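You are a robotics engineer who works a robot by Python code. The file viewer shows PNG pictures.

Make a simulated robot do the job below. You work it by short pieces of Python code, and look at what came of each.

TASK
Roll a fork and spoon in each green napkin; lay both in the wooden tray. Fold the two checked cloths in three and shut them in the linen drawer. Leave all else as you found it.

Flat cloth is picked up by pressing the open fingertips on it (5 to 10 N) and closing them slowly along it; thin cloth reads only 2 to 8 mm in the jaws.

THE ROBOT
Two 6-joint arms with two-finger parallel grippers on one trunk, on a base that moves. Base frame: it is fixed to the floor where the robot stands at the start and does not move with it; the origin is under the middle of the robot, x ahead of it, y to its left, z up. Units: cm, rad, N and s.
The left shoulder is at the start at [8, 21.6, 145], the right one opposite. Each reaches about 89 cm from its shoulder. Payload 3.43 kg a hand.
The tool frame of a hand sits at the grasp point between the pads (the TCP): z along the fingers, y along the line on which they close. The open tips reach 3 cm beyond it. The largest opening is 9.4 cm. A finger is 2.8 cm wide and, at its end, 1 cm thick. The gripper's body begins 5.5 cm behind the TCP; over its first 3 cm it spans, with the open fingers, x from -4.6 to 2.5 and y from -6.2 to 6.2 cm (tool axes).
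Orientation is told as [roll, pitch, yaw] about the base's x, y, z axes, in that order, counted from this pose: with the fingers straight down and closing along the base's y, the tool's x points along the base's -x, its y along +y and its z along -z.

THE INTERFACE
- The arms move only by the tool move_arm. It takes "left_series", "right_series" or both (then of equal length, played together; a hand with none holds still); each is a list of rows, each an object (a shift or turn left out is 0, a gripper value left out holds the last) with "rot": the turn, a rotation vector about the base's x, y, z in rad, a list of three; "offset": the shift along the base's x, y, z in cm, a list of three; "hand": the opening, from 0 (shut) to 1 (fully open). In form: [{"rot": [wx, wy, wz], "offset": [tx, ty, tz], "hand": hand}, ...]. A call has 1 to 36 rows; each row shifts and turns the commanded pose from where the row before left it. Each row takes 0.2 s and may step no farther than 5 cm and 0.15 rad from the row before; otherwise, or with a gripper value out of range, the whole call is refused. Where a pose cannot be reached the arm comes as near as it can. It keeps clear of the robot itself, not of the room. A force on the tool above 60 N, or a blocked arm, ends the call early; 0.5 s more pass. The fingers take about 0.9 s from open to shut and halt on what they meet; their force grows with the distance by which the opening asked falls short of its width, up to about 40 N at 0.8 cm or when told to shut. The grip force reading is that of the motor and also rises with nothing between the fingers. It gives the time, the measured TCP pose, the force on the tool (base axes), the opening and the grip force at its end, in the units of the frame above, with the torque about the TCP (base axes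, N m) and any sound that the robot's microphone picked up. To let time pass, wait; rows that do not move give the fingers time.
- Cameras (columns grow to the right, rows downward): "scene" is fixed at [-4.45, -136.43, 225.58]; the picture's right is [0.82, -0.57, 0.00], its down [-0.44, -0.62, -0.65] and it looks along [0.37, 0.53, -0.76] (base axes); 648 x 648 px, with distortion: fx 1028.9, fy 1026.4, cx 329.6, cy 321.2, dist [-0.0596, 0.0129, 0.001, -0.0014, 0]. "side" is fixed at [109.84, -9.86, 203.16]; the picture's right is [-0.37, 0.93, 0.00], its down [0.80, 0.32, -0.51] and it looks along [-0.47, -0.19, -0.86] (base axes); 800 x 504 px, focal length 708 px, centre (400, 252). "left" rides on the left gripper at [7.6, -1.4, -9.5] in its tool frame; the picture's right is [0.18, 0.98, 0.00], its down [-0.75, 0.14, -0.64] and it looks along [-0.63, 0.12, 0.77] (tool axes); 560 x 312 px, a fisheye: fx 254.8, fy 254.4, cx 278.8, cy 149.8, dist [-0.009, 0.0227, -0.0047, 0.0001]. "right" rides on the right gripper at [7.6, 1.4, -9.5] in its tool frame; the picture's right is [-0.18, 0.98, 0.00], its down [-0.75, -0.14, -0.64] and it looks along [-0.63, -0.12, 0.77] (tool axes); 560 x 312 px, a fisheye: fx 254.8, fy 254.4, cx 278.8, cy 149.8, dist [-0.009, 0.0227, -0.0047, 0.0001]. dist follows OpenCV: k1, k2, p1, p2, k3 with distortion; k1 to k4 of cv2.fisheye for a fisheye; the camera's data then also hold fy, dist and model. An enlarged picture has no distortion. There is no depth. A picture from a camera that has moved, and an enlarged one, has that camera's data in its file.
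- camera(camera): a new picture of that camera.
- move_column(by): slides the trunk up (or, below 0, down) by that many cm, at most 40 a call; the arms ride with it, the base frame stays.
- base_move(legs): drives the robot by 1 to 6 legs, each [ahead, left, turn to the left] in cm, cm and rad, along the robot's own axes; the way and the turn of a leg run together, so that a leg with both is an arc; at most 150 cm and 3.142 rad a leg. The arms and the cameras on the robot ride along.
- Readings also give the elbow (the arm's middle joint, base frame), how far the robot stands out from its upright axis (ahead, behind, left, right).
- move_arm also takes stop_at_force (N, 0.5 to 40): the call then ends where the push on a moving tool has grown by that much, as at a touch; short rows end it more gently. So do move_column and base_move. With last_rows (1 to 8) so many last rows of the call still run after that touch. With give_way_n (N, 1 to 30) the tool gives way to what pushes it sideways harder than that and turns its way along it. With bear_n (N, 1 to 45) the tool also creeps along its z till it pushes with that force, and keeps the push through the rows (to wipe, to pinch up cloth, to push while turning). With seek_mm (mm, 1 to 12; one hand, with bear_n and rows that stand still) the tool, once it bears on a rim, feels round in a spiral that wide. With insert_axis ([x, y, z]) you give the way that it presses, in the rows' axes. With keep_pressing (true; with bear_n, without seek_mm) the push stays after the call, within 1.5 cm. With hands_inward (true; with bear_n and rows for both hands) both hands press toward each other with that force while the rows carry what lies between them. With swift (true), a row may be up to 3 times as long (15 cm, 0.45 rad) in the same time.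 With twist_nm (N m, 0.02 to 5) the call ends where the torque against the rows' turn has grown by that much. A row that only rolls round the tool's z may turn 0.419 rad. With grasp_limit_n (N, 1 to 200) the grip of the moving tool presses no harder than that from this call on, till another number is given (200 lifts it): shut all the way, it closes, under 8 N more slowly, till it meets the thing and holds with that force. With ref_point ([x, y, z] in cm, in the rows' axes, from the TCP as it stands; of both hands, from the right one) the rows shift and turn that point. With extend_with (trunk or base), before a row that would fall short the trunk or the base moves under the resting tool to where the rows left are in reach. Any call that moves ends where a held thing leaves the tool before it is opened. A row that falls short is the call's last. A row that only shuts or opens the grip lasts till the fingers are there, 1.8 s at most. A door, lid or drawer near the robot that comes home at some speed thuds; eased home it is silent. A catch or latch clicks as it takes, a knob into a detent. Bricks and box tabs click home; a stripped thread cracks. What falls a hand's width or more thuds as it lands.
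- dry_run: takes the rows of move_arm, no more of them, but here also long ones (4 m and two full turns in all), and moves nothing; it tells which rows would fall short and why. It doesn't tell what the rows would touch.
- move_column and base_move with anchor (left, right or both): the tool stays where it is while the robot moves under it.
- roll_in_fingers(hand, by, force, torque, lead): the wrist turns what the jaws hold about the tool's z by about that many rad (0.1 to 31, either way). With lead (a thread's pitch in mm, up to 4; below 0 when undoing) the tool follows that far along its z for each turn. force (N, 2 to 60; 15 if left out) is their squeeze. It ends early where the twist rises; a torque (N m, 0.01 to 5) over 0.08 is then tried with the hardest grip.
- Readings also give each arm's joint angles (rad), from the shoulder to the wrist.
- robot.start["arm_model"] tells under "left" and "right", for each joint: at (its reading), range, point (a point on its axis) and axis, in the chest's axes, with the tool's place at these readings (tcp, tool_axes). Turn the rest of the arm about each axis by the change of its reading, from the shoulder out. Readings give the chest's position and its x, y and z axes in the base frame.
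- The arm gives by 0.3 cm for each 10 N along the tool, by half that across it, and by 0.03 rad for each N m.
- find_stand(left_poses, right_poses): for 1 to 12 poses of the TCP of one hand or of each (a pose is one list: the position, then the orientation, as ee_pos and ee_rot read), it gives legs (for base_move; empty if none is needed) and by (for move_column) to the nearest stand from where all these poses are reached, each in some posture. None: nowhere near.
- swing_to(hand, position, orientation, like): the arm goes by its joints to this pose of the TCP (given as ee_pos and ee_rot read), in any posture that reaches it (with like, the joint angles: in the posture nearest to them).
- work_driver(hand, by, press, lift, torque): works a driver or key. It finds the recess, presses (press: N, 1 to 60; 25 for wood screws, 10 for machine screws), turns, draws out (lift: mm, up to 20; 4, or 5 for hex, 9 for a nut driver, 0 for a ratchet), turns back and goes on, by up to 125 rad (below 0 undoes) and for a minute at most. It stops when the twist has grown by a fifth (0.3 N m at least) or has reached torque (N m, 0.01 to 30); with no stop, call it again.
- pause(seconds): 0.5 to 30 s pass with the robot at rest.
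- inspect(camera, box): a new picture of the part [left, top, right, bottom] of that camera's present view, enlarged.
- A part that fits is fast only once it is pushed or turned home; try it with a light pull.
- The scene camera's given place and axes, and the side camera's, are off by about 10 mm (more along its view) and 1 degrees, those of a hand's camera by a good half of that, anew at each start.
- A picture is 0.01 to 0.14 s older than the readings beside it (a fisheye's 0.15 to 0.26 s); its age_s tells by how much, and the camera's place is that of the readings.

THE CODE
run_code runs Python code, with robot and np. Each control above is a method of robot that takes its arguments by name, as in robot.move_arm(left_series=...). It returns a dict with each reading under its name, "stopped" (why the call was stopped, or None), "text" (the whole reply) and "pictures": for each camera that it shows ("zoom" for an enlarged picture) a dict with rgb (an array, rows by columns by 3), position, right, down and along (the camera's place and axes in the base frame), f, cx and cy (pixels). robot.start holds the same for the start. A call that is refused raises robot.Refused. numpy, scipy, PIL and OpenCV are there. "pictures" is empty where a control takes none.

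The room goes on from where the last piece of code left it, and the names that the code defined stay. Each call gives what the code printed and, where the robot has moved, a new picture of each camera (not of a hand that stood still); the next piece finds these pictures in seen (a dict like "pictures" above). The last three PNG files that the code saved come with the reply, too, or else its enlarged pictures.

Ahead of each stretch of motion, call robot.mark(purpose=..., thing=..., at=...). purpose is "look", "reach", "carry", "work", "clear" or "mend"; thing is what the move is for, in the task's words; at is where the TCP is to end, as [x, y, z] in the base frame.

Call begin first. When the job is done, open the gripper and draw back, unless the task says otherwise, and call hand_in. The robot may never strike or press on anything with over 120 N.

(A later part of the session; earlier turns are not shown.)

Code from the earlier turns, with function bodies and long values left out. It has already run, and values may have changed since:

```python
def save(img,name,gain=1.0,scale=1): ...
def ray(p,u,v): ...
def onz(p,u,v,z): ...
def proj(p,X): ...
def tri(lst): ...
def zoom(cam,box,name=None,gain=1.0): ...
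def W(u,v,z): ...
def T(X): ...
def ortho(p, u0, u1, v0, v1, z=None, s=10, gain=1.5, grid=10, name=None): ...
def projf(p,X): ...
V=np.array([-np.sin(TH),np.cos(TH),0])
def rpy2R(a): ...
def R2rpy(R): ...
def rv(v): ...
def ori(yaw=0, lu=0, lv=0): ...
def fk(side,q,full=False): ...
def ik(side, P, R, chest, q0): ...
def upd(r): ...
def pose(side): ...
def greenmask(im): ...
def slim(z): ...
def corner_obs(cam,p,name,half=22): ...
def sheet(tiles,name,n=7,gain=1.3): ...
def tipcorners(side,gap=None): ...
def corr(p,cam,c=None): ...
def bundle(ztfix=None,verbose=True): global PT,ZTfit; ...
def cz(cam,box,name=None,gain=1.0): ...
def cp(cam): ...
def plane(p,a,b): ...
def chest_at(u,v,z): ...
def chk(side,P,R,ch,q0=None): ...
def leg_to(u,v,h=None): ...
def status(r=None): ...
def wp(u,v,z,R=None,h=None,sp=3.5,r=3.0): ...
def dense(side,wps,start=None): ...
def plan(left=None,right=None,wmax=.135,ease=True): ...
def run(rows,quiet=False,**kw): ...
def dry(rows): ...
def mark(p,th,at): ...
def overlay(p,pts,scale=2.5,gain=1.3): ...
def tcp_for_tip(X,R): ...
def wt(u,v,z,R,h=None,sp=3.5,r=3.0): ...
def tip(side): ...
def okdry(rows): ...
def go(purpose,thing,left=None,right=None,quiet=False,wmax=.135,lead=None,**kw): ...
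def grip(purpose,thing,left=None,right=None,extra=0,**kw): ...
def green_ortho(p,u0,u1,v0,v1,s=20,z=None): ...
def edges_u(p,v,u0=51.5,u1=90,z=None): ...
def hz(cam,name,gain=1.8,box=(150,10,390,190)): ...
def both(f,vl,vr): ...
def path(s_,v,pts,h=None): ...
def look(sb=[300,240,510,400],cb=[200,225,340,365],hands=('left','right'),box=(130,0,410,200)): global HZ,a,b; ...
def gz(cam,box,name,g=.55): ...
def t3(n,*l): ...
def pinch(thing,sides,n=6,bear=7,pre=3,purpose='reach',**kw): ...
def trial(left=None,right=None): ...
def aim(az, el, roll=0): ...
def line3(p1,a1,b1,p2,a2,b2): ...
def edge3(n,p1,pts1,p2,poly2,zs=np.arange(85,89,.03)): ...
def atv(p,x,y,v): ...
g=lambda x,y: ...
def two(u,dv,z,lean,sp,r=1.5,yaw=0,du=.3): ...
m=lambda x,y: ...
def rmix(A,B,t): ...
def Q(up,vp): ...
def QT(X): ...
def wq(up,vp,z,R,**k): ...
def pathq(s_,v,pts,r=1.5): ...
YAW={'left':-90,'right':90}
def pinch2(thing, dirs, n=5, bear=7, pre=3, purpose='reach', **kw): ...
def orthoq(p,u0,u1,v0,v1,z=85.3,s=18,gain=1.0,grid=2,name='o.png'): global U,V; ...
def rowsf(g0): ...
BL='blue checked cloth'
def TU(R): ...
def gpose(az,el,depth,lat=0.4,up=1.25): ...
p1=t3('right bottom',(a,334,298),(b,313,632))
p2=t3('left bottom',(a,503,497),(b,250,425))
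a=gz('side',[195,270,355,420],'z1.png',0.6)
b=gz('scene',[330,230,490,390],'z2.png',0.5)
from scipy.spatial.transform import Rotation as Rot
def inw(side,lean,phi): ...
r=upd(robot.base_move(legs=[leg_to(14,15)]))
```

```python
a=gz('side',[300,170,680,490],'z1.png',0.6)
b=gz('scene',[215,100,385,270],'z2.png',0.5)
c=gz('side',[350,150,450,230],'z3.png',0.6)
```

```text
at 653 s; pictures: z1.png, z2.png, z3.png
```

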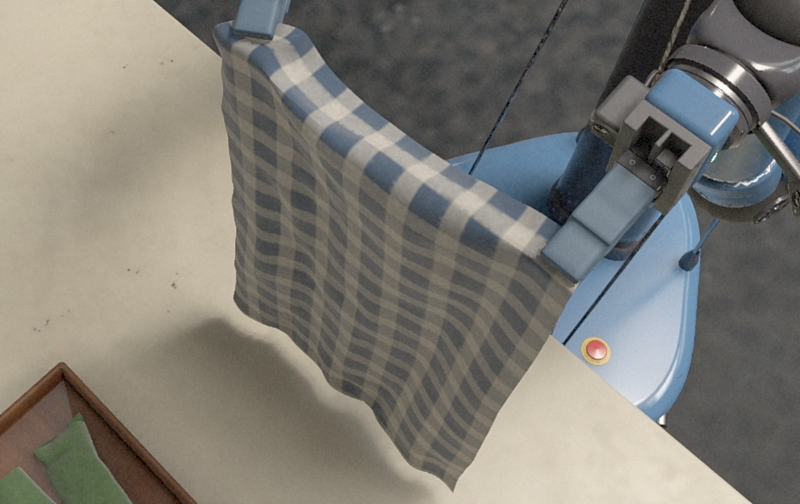

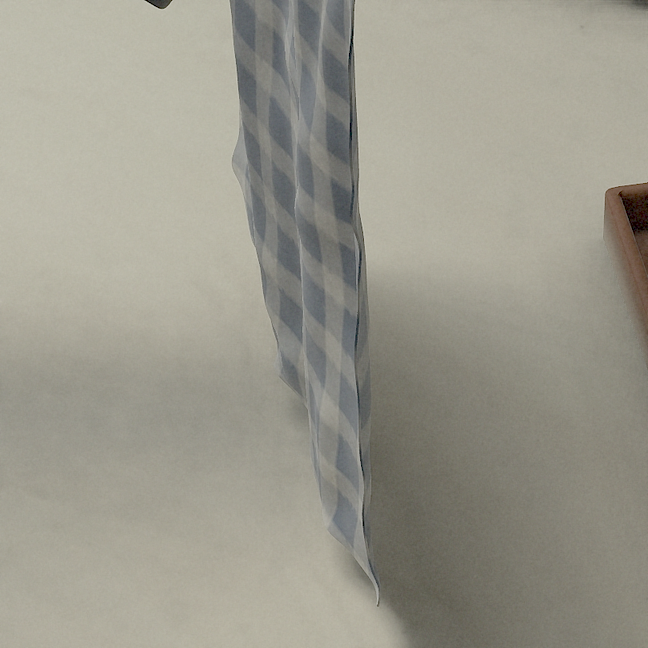

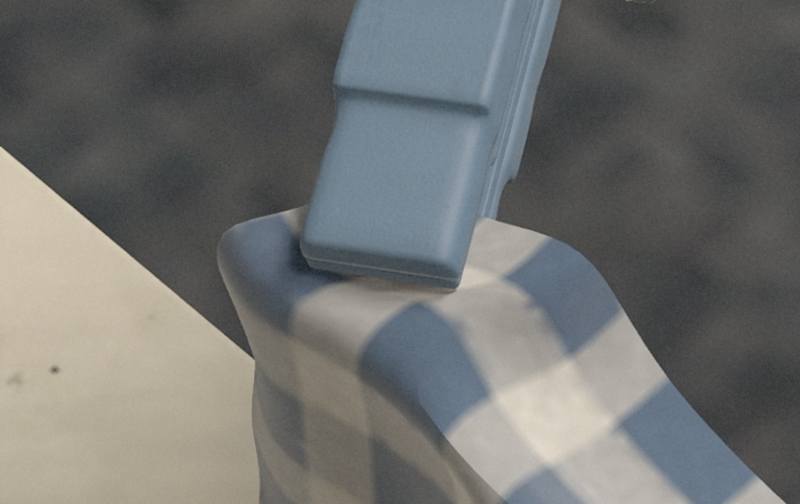

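```python
p1=t3('right bottom',(a,234,299),(b,378,605))
print(atv(a,453,491,28.6),T(onz(a,453,491,87.5)),T(onz(a,453,491,88.5)))
p3=t3('mid',(a,367,404),(b,279,377))
p3=t3('r2',(a,278,326),(b,328,528))
def two(pts,vl,vr,dz=0.0,du=0.0,phi=30,r=2.0):
    L=[];Rr=[]
    for p in pts:
        u,z,l,s=p[:4]; h=p[4] if len(p)>4 else None
        t=np.radians(l)
        L.append(wt(u,vl,z,ori(-90,l),h=h,sp=s,r=r)); Rr.append(wt(u+du,vr,z+dz,inw('right',l,phi),h=h,sp=s,r=r))
    return L,Rr
```

```text
right bottom [73.6  0.2 88.3] [0.01, 0.01]
[61.74807536 28.6        49.86508323] [72.1983204  30.07958085 87.5       ] [72.47599459 30.11889489 88.5       ]
mid [71.7 18.  87.3] [0.05, 0.05]
r2 [72.3  5.8 88.3] [0.13, 0.13]
at 653 s; pictures: none, as the robot has not moved
```

```python
VL,VR=28.4,2.2
L,Rr=two([(79,138.2,76,1.8),(84,138.2,76,1.0),(85.5,138.2,76,0.5)],VL,VR,dz=-1.6,du=0.0)
r=go('work',BL,left=L,right=Rr,quiet=True)
L,Rr=two([(82,136,75,1.2),(75,131.8,70,2.0),(66,125,62,2.2),(58.5,114.5,48,2.2),(53.5,106,35,1.6)],VL,VR,dz=-1.6,r=3)
Rr[-1]=wt(54.2,VR,104.8,inw('right',35,30),sp=1.6)
r=go('work',BL,left=L,right=Rr)
```

```text
Traceback (most recent call last):
  File "code232", line 6, in <module>
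    r=go('work',BL,left=L,right=Rr)
  File "code14", line 9, in go
    rows=plan(left,right,wmax); okdry(rows)
                                ~~~~~^^^^^^
  File "code14", line 6, in okdry
    if 'short' in r['text'] and 'would fall short' in r['text']: raise RuntimeError(r['text'])
                                                                 ^^^^^^^^^^^^^^^^^^^^^^^^^^^^^
RuntimeError: left hand would fall short: row 13, 14, 15, 16, 17 (row 13: joint 3 at its end (1 is at the shoulder); short by 0.5 cm and 0.0 rad; another posture of the arm reaches the last pose; with extend_with the robot looks for a place from which the rows are in reach)
at 656 s; pictures: scene, right, left, side
```

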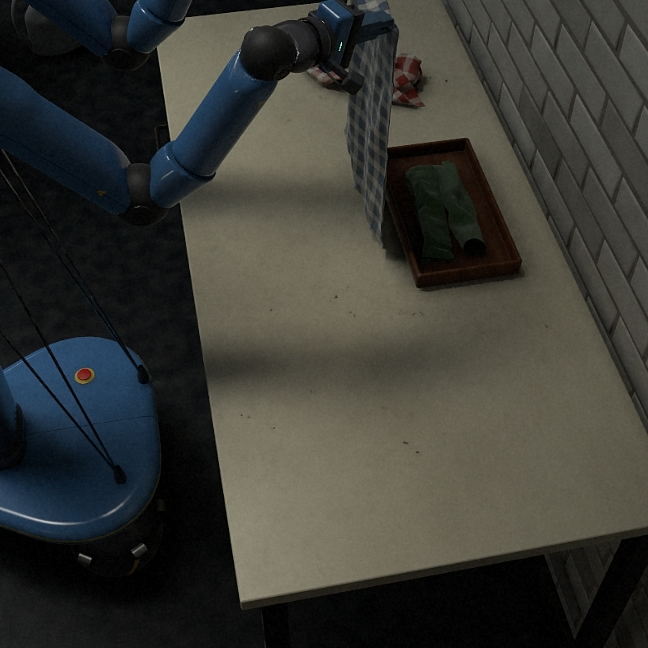

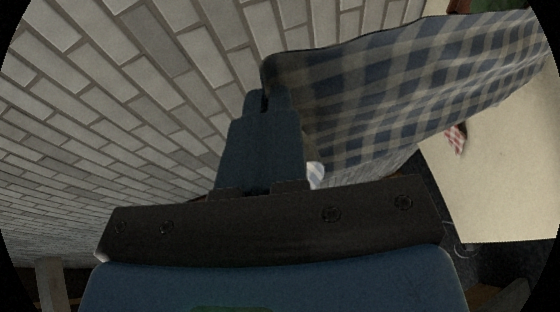

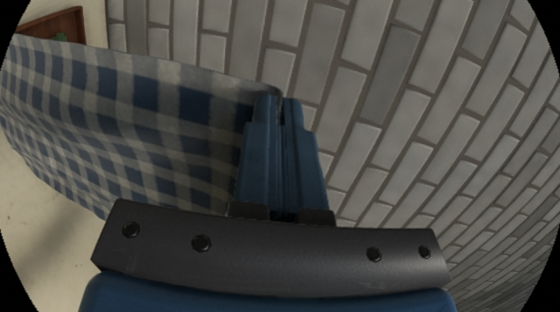

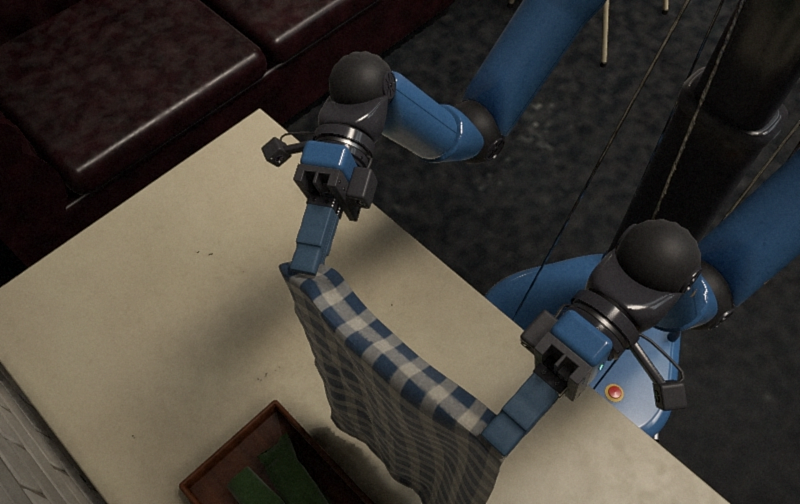

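```python
for pts in ([(82,136,75,1.2),(75,131.8,68,2.0),(67,125,56,2.2),(60,114,42,2.2),(54,105,30,1.6)],
            [(82,136,75,1.2),(75,131.8,68,2.0),(67.5,125,58,2.2),(61,114,46,2.2),(54.5,104.5,32,1.6)]):
    L,Rr=two(pts,VL,VR,dz=-1.6,r=3)
    Rr[-1]=wt(pts[-1][0]+0.7,VR,pts[-1][1]-1.2,inw('right',pts[-1][2],30),sp=1.6)
    t=trial(L,Rr); print(t)
    if 'fall short' not in t[1]: break
```

```text
(26, 'every row is in reach')
at 657 s; pictures: scene, side
```

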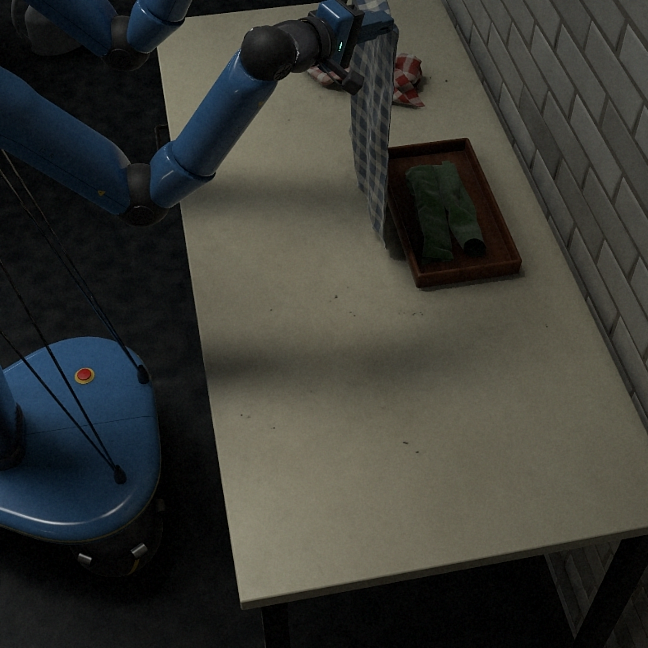

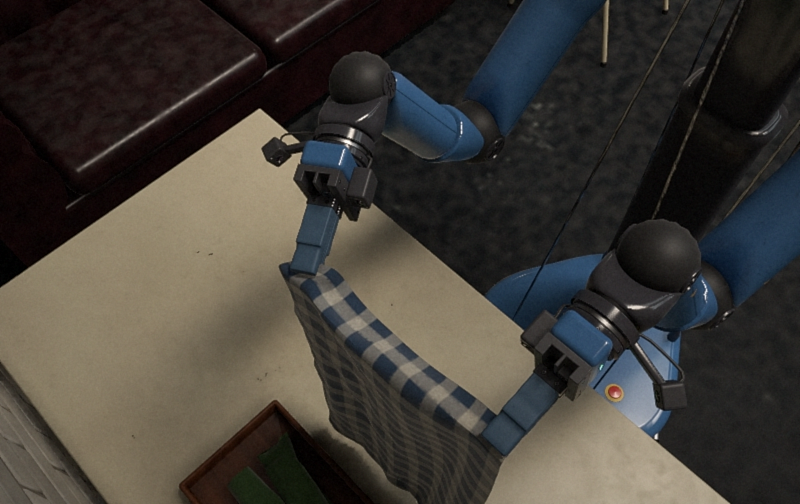

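```python
r=go('work',BL,left=L,right=Rr)
a=gz('side',[310,250,710,504],'z1.png',0.6)
b=gz('scene',[160,70,400,310],'z2.png',0.5)
```

```text
left uvz [ 52.36  28.43 107.64] dir [ 0.5  -0.01 -0.87] y [0.87 0.01 0.5 ] F [0.2 1.  1.6] gap 0.21 gF 19.2 q [-22. -14. 142. -10. -99. -72.]
right uvz [ 53.32   0.67 106.07] dir [ 0.43  0.5  -0.75] y [-0.86 -0.   -0.5 ] F [1.3 0.  2.2] gap 0.21 gF 20.2 q [  8. -16. 136.  34. -93. -96.]
t 662.7 chest [ 13.7  15.1 144.9] hd -0.417
  | left joints allow a turn about the tool's z of: [1.745, -4.189]
  | right joints allow a turn about the tool's z of: [4.538, -1.222]
at 664 s; pictures: scene, right, left, side, z1.png, z2.png
```

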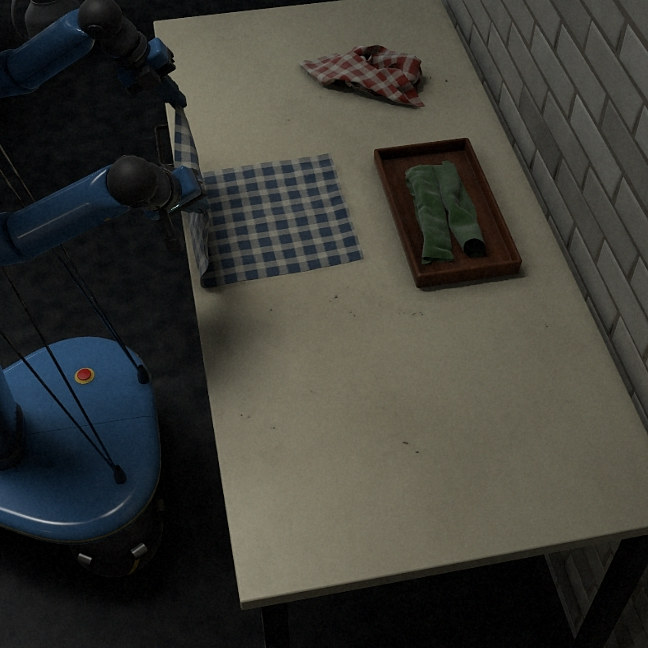

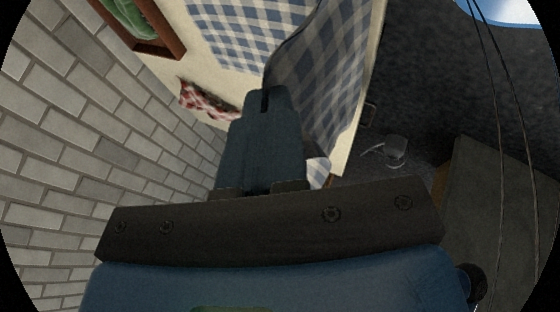

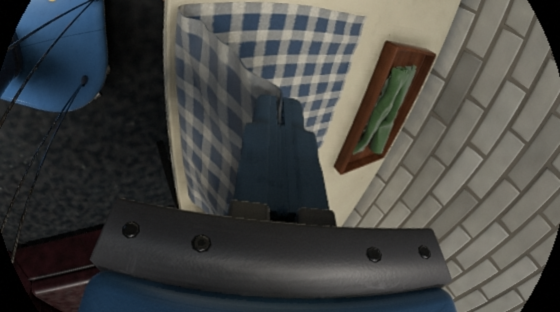

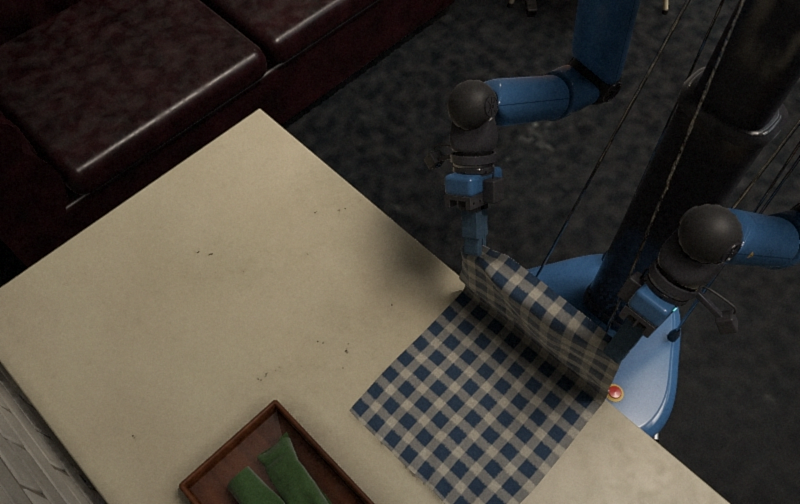

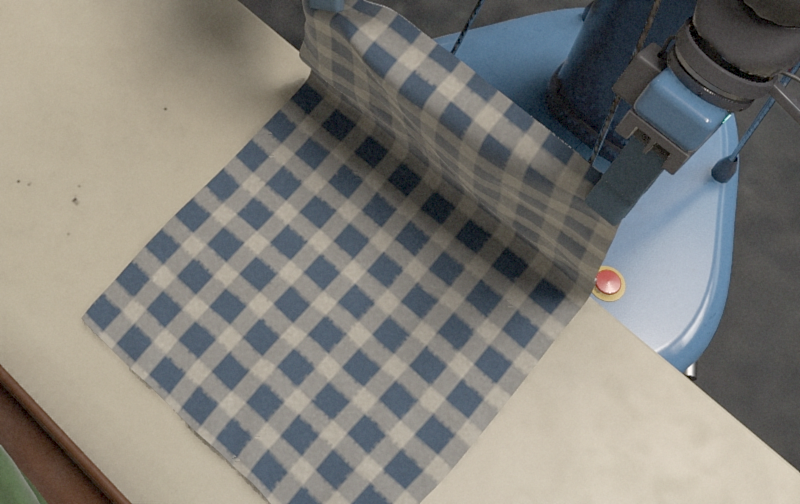

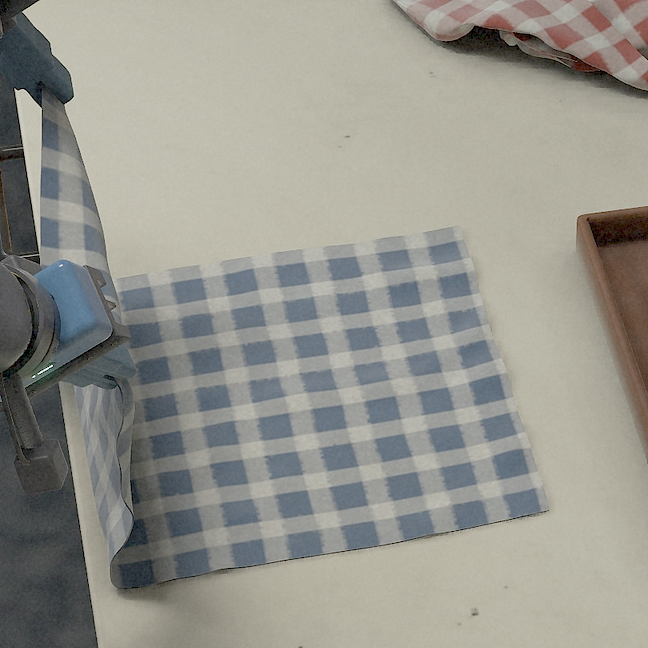

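```python
o=ortho(b,46,90,-6,36,z=85.15,s=18,gain=1.8,grid=2,name='o1.png')
o=ortho(a,46,90,-6,36,z=85.15,s=18,gain=1.8,grid=2,name='o2.png')
hl=gz('left',[150,0,400,250],'z3.png',0.6)
print(T(onz(b,549,512,85.15)),T(onz(b,460,226,85.15)),T(onz(a,82,320,85.15)))
```

```text
[83.29075671  1.22677526 85.15      ] [82.99858915 32.06249018 85.15      ] [83.4459001   1.69744263 85.15      ]
at 664 s; pictures: o1.png, o2.png, z3.png
```

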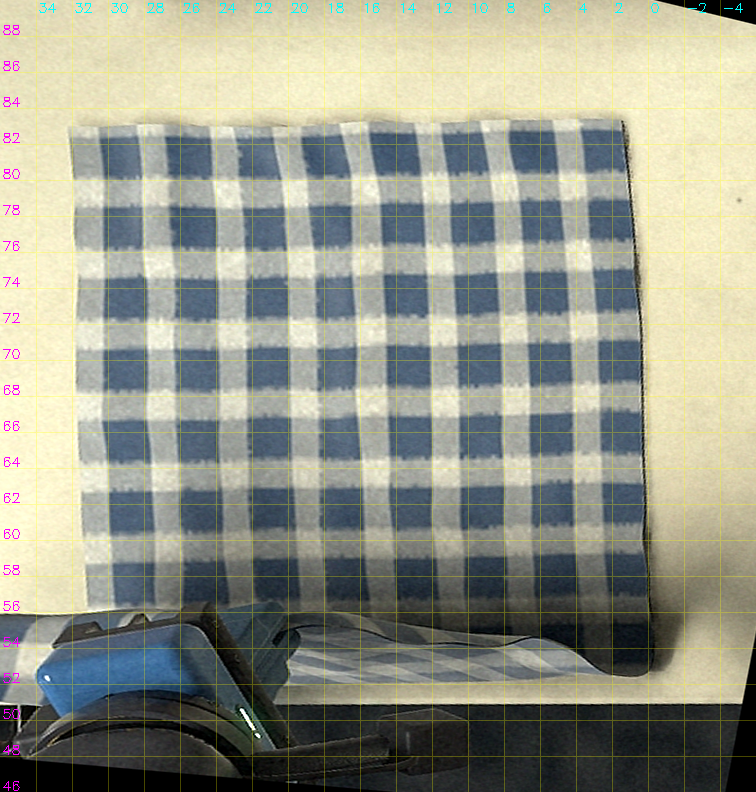

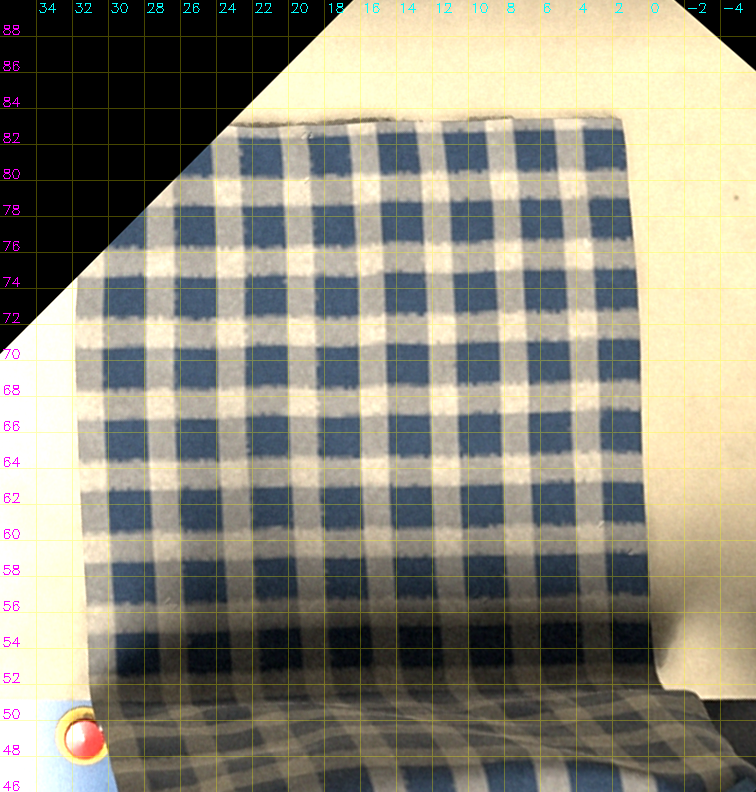

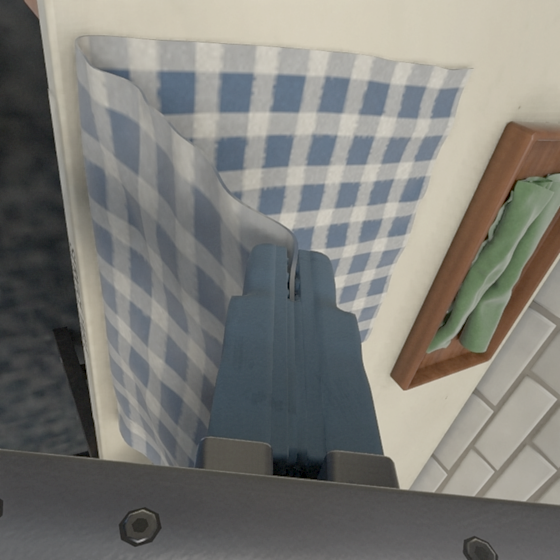

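```python
L=[];Rr=[]
for u,z,l,s,vl,vr,dz,du in ((50.3,100.6,20,1.6,29.3,2.7,-0.8,0.5),(51.5,97,8,1.5,29.8,3.0,-0.5,0.3),(56.5,91.8,-3,1.5,30.2,3.3,-0.2,0.1),(61.5,87.2,-10,1.0,30.3,3.4,0.1,0.0)):
    L.append(wt(u,vl,z,ori(-90,l),sp=s,r=2)); Rr.append(wt(u+du,vr,z+dz,inw('right',l,30),sp=s,r=2))
r=go('work',BL,left=L,right=Rr)
a=gz('side',[310,230,710,504],'z1.png',0.6)
b=gz('scene',[150,90,380,320],'z2.png',0.5)
o=ortho(a,42,88,-6,36,z=85.4,s=16,gain=1.8,grid=2,name='o2.png')
```

```text
left uvz [62.04 30.3  90.14] dir [-0.17 -0.   -0.99] y [ 0.99 -0.   -0.17] F [ 1.3  0.9 -0.2] gap 0.21 gF 18.4 q [  -8.   14.   82.    1. -106.  -82.]
right uvz [62.05  1.97 89.92] dir [-0.15  0.49 -0.86] y [-0.99  0.    0.17] F [0.3 0.7 0.7] gap 0.21 gF 20.4 q [   2.   13.   79.   30. -101.  -86.]
t 667.8 chest [ 13.7  15.1 144.9] hd -0.417
  | left joints allow a turn about the tool's z of: [1.571, -4.363]
  | right joints allow a turn about the tool's z of: [4.363, -1.396]
at 668 s; pictures: scene, right, left, side, z1.png, z2.png, o2.png
```

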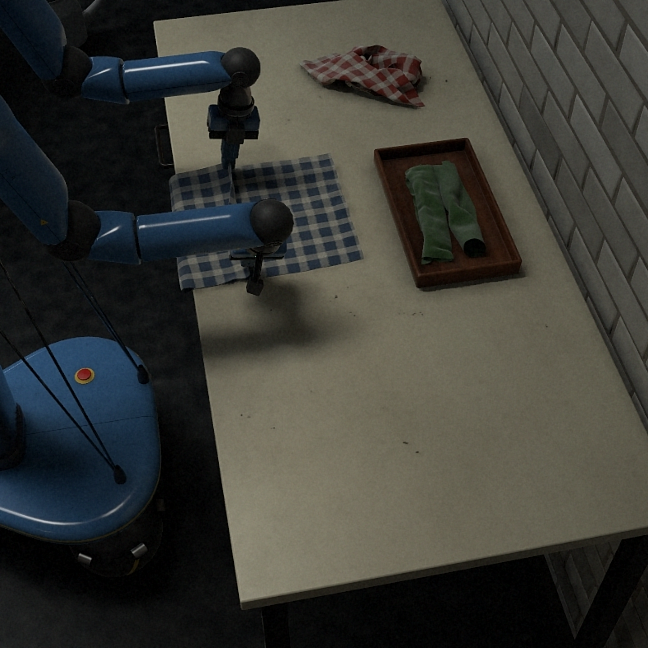

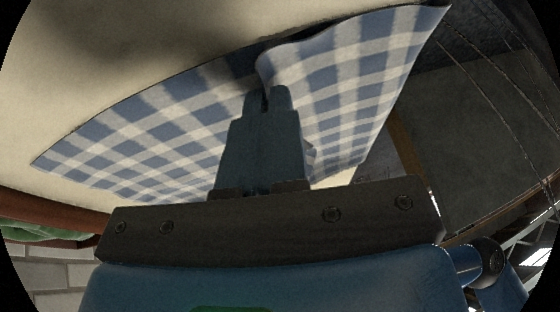

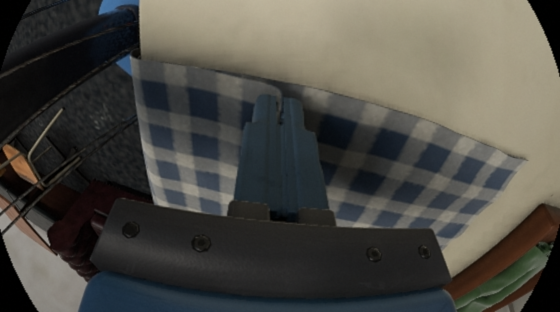

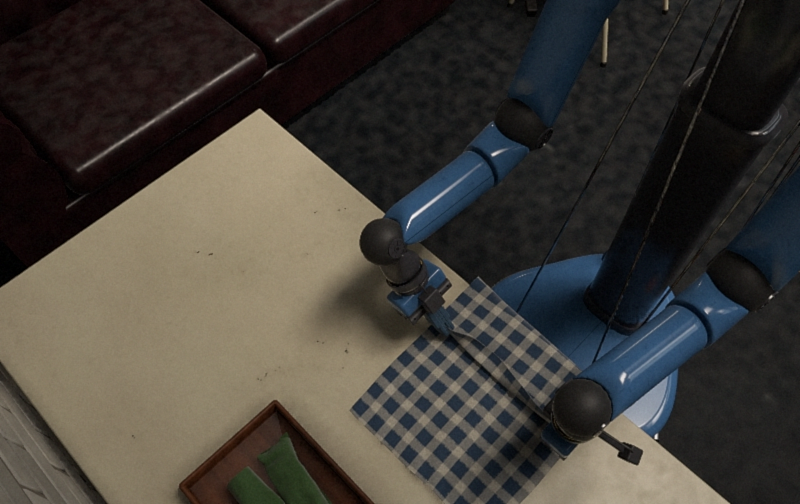

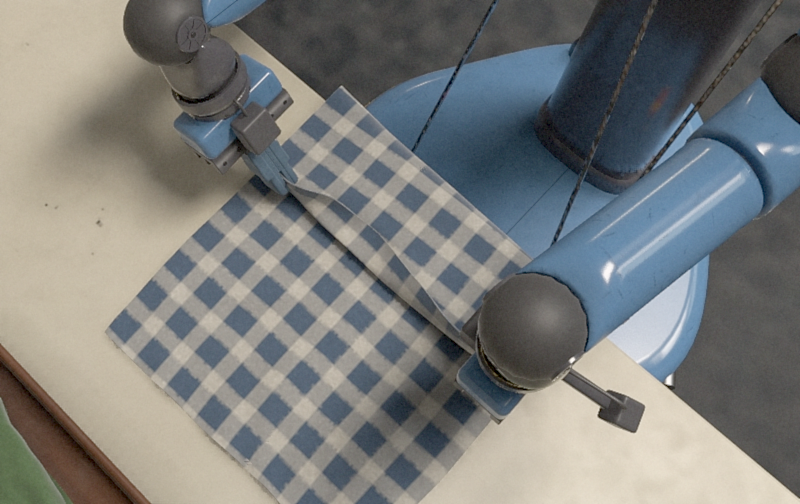

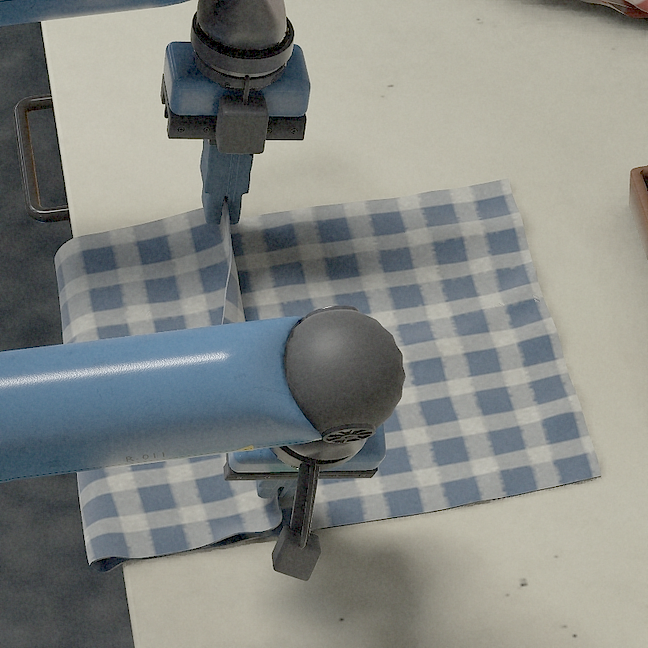

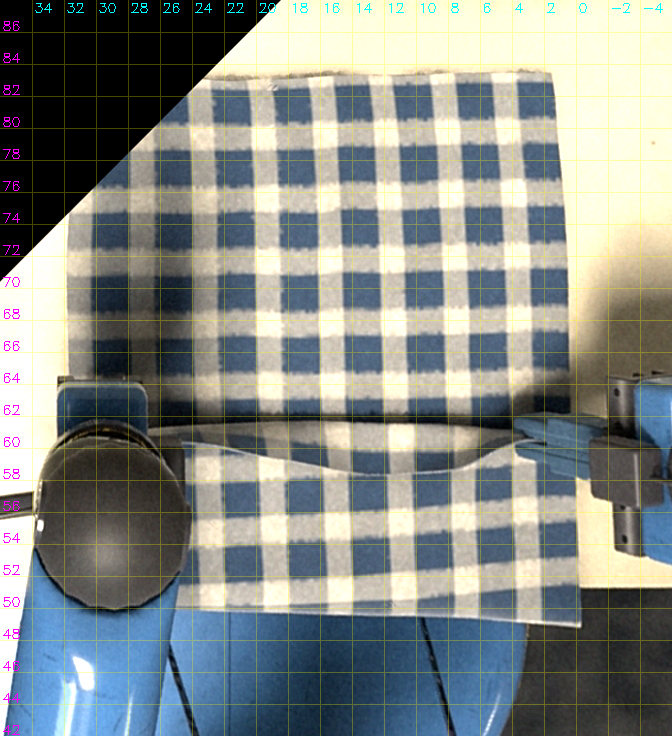

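```python
b=gz('scene',[165,235,265,335],'z2.png',0.45)
hl=gz('left',[90,20,330,200],'z3.png',0.55)
hr=gz('right',[230,0,470,180],'z4.png',0.55)
```

```text
at 668 s; pictures: z2.png, z3.png, z4.png
```

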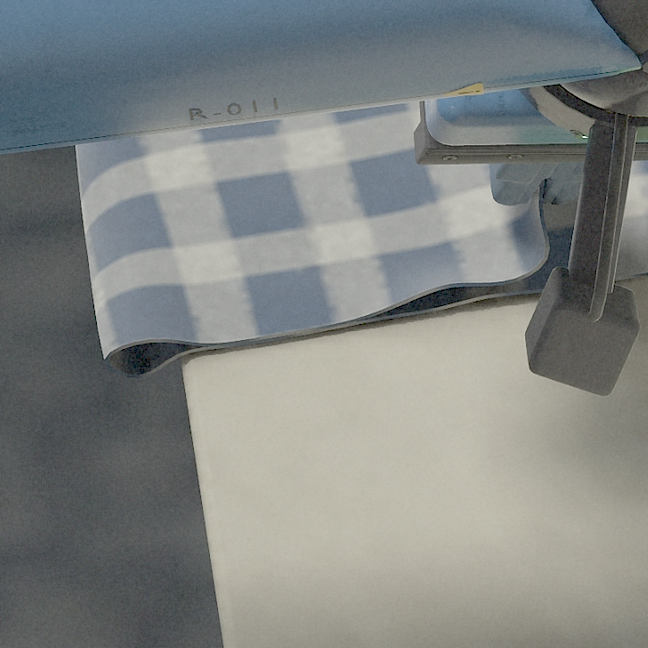

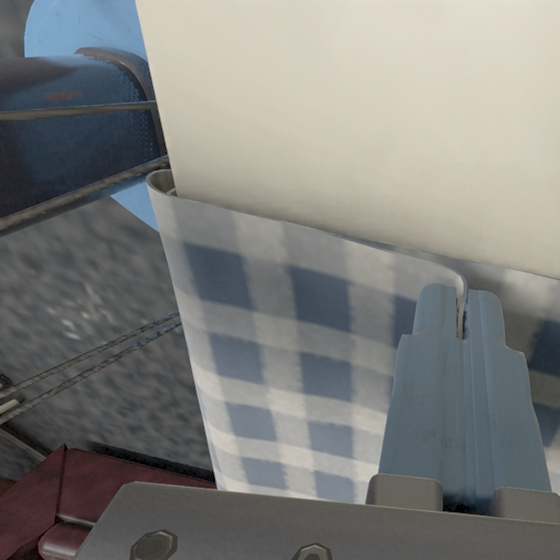

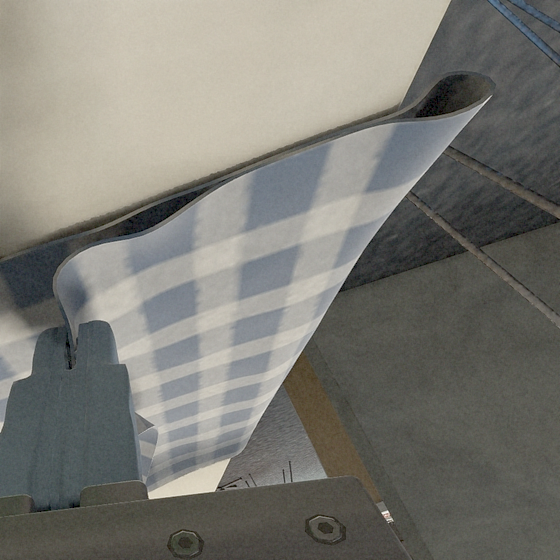

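```python
L=[wt(61.9,30.4,87.0,ori(-90,-14),h=0.0,sp=0.5,r=0.2),wt(62.6,30.4,86.9,ori(-90,-14),h=0.36,sp=0.3,r=0.3),wt(66.3,30.4,87.0,ori(-90,-12),h=0.36,sp=0.9,r=1),wt(70,30,91,ori(-90,-3),h=0.5,sp=1.5)]
Rr=[wt(60.9,3.4,87.2,inw('right',-14,30),h=0.0,sp=0.5,r=0.2),wt(61.6,3.3,87.3,inw('right',-14,30),h=0.36,sp=0.3,r=0.3),wt(66.0,2.6,87.4,inw('right',-12,28),h=0.36,sp=0.9,r=1),wt(70,3,91,inw('right',-3,12),h=0.5,sp=1.5)]
r=go('clear',BL,left=L,right=Rr)
a=gz('side',[310,230,710,504],'z1.png',0.6)
b=gz('scene',[150,90,380,320],'z2.png',0.5)
o=ortho(b,42,88,-6,36,z=85.4,s=16,gain=1.8,grid=2,name='o2.png')
```

```text
left uvz [70.2  30.01 94.02] dir [-0.05 -0.   -1.  ] y [ 1.    0.   -0.05] F [0.4 0.6 1.7] gap 4.81 gF 0.0 q [  -8.   24.   75.    0. -102.  -82.]
right uvz [70.16  2.31 93.89] dir [-0.06  0.21 -0.98] y [-1.    0.    0.06] F [-0.5  0.3  0.2] gap 4.53 gF 0.0 q [  -5.   23.   74.   13. -100.  -83.]
t 671.5 chest [ 13.8  15.1 144.9] hd -0.417
  | left joints allow a turn about the tool's z of: [1.571, -4.363]
  | right joints allow a turn about the tool's z of: [4.363, -1.571]
at 672 s; pictures: scene, right, left, side, z1.png, z2.png, o2.png
```

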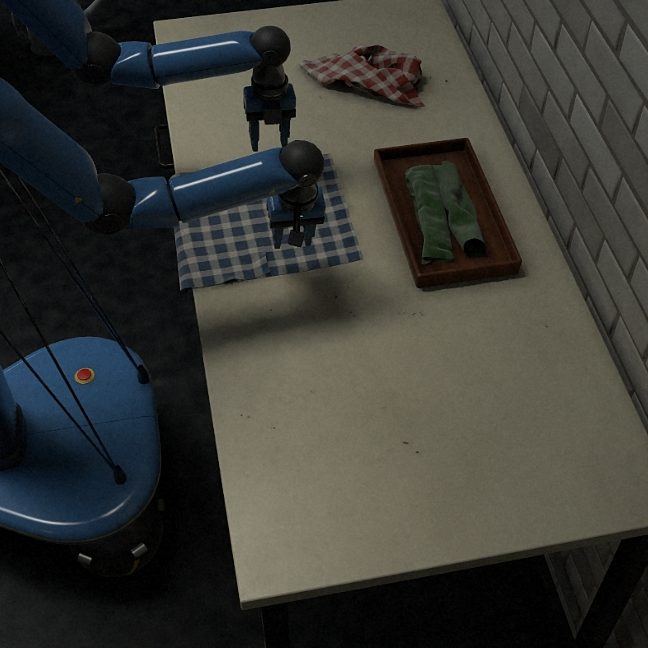

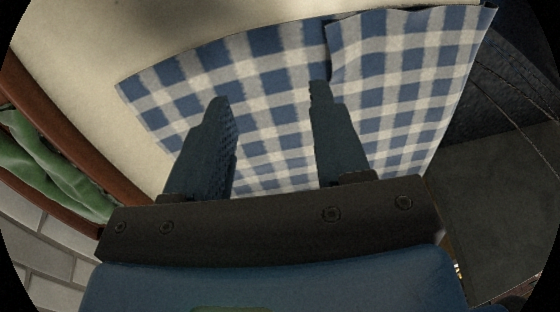

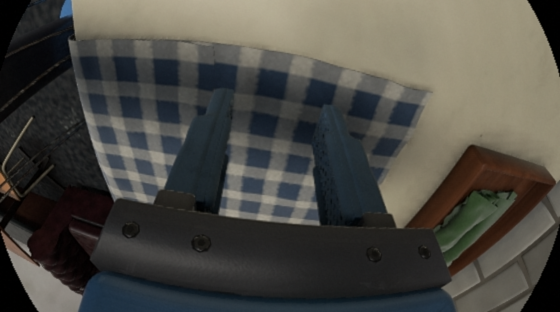

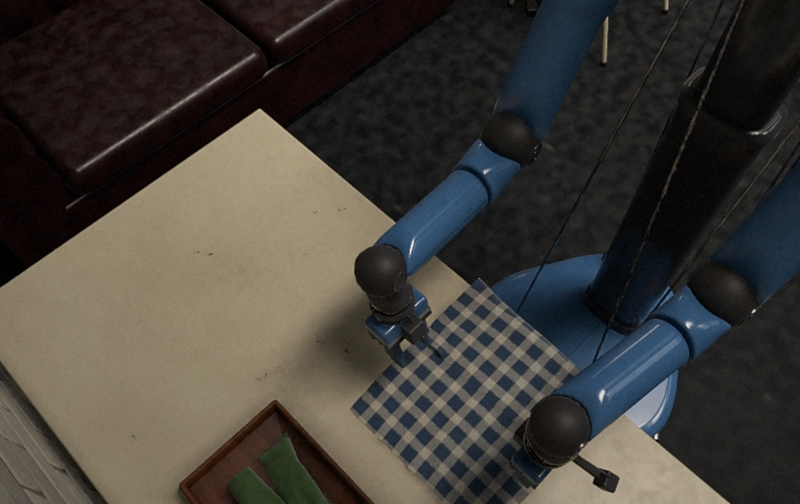

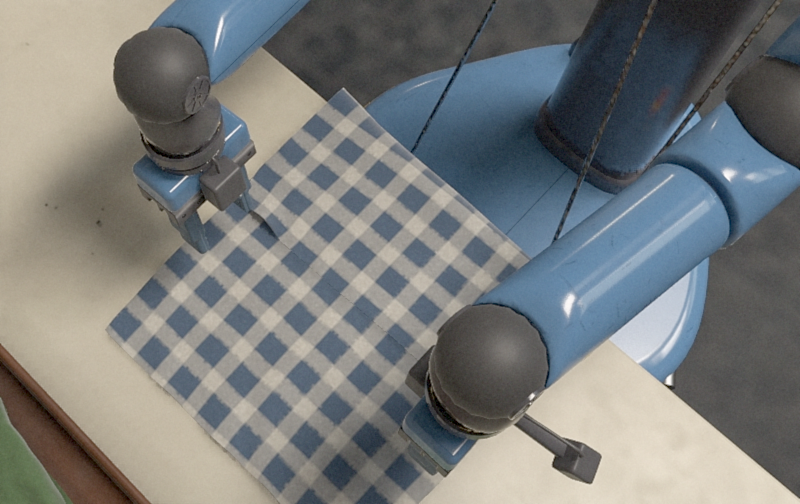

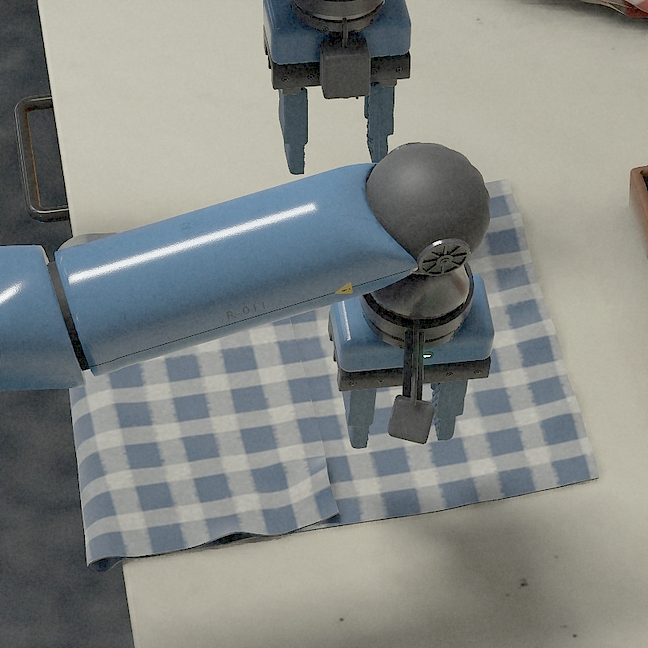

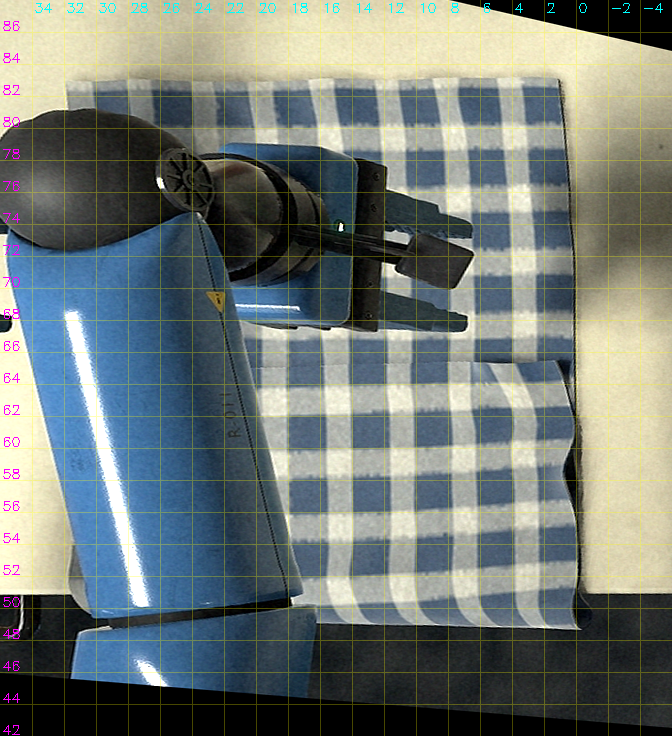

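```python
a=gz('side',[340,395,470,504],'z1.png',0.7)
b=gz('scene',[310,150,390,270],'z2.png',0.6)
hl=cp('left'); o=ortho(hl,44,88,14,36,z=85.3,s=18,gain=1.6,grid=2,name='o1.png')
```

```text
at 672 s; pictures: z1.png, z2.png, o1.png
```

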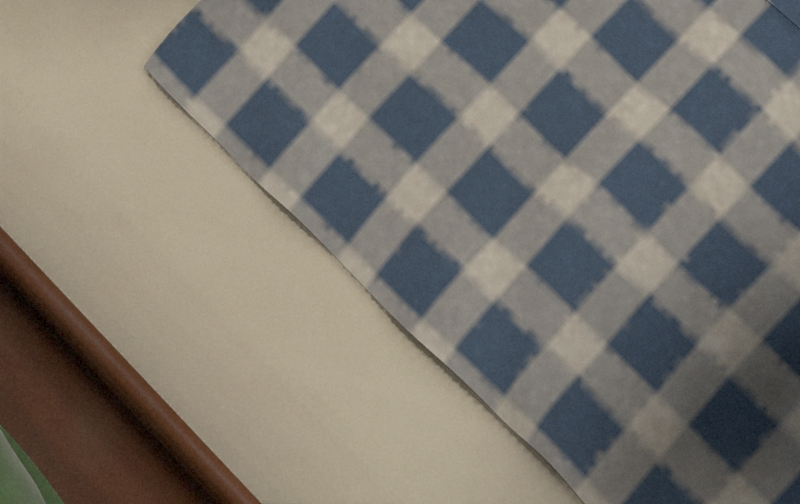

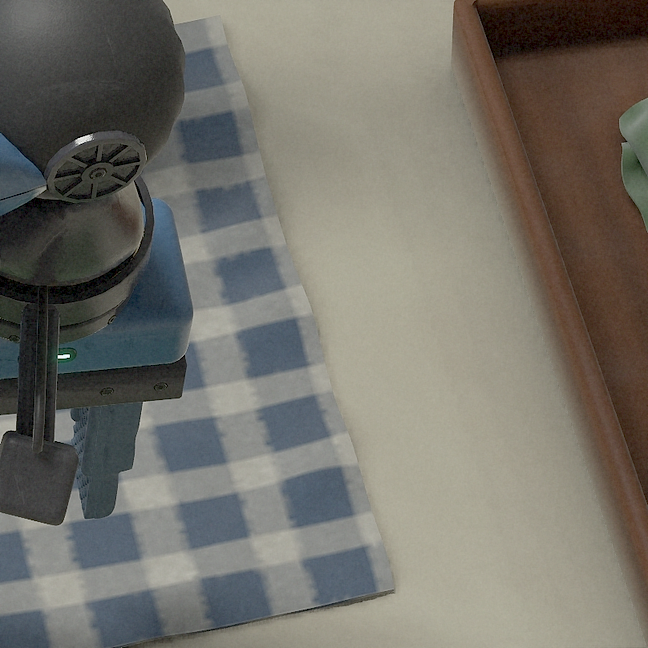

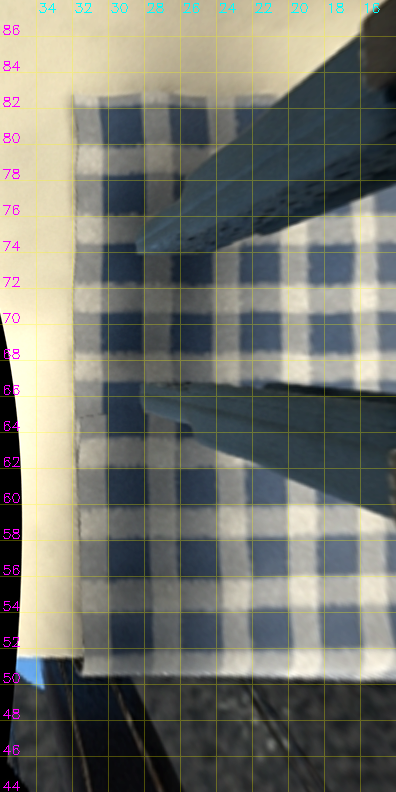

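```python
mark('reach',BL,W(79.5,16.6,88.5))
r=upd(robot.move_column(by=-3.5)); print(r['stopped'])
L=[wt(78.6,30.3,87.2,ori(-90,0),h=0.56,sp=2.0,r=1),wt(79.3,30.35,85.7,ori(-90,0),h=0.56,sp=0.7)]
Rr=[wt(78.8,2.95,87.2,ori(90,0),h=0.56,sp=2.0,r=1),wt(79.65,2.95,85.7,ori(90,0),h=0.56,sp=0.7)]
r=go('reach',BL,left=L,right=Rr)
print(tip('left'),tip('right'))
look([320,370,520,504],[290,130,430,290],box=(150,20,410,180))
```

```text
None
left uvz [79.36 30.34 88.56] dir [-0.    0.01 -1.  ] y [ 1. -0. -0.] F [1.3 0.6 1.4] gap 5.11 gF 0.1 q [ -6.  42.  40.  -0. -83. -84.]
right uvz [79.72  3.03 88.68] dir [-0. -0. -1.] y [-1. -0.  0.] F [ 0.6 -0.3 -0.3] gap 5.13 gF 0.1 q [ -9.  45.  35.  -0. -80. -81.]
t 674.7 chest [ 13.8  15.1 141.4] hd -0.417
  | left joints allow a turn about the tool's z of: [1.396, -4.363]
  | right joints allow a turn about the tool's z of: [4.363, -1.571]
[79.34418536 30.35778139 85.560111  ] [79.71036714  3.01807742 85.6800195 ]
at 675 s; pictures: scene, right, left, side, z3.png, z1.png, z2.png
```

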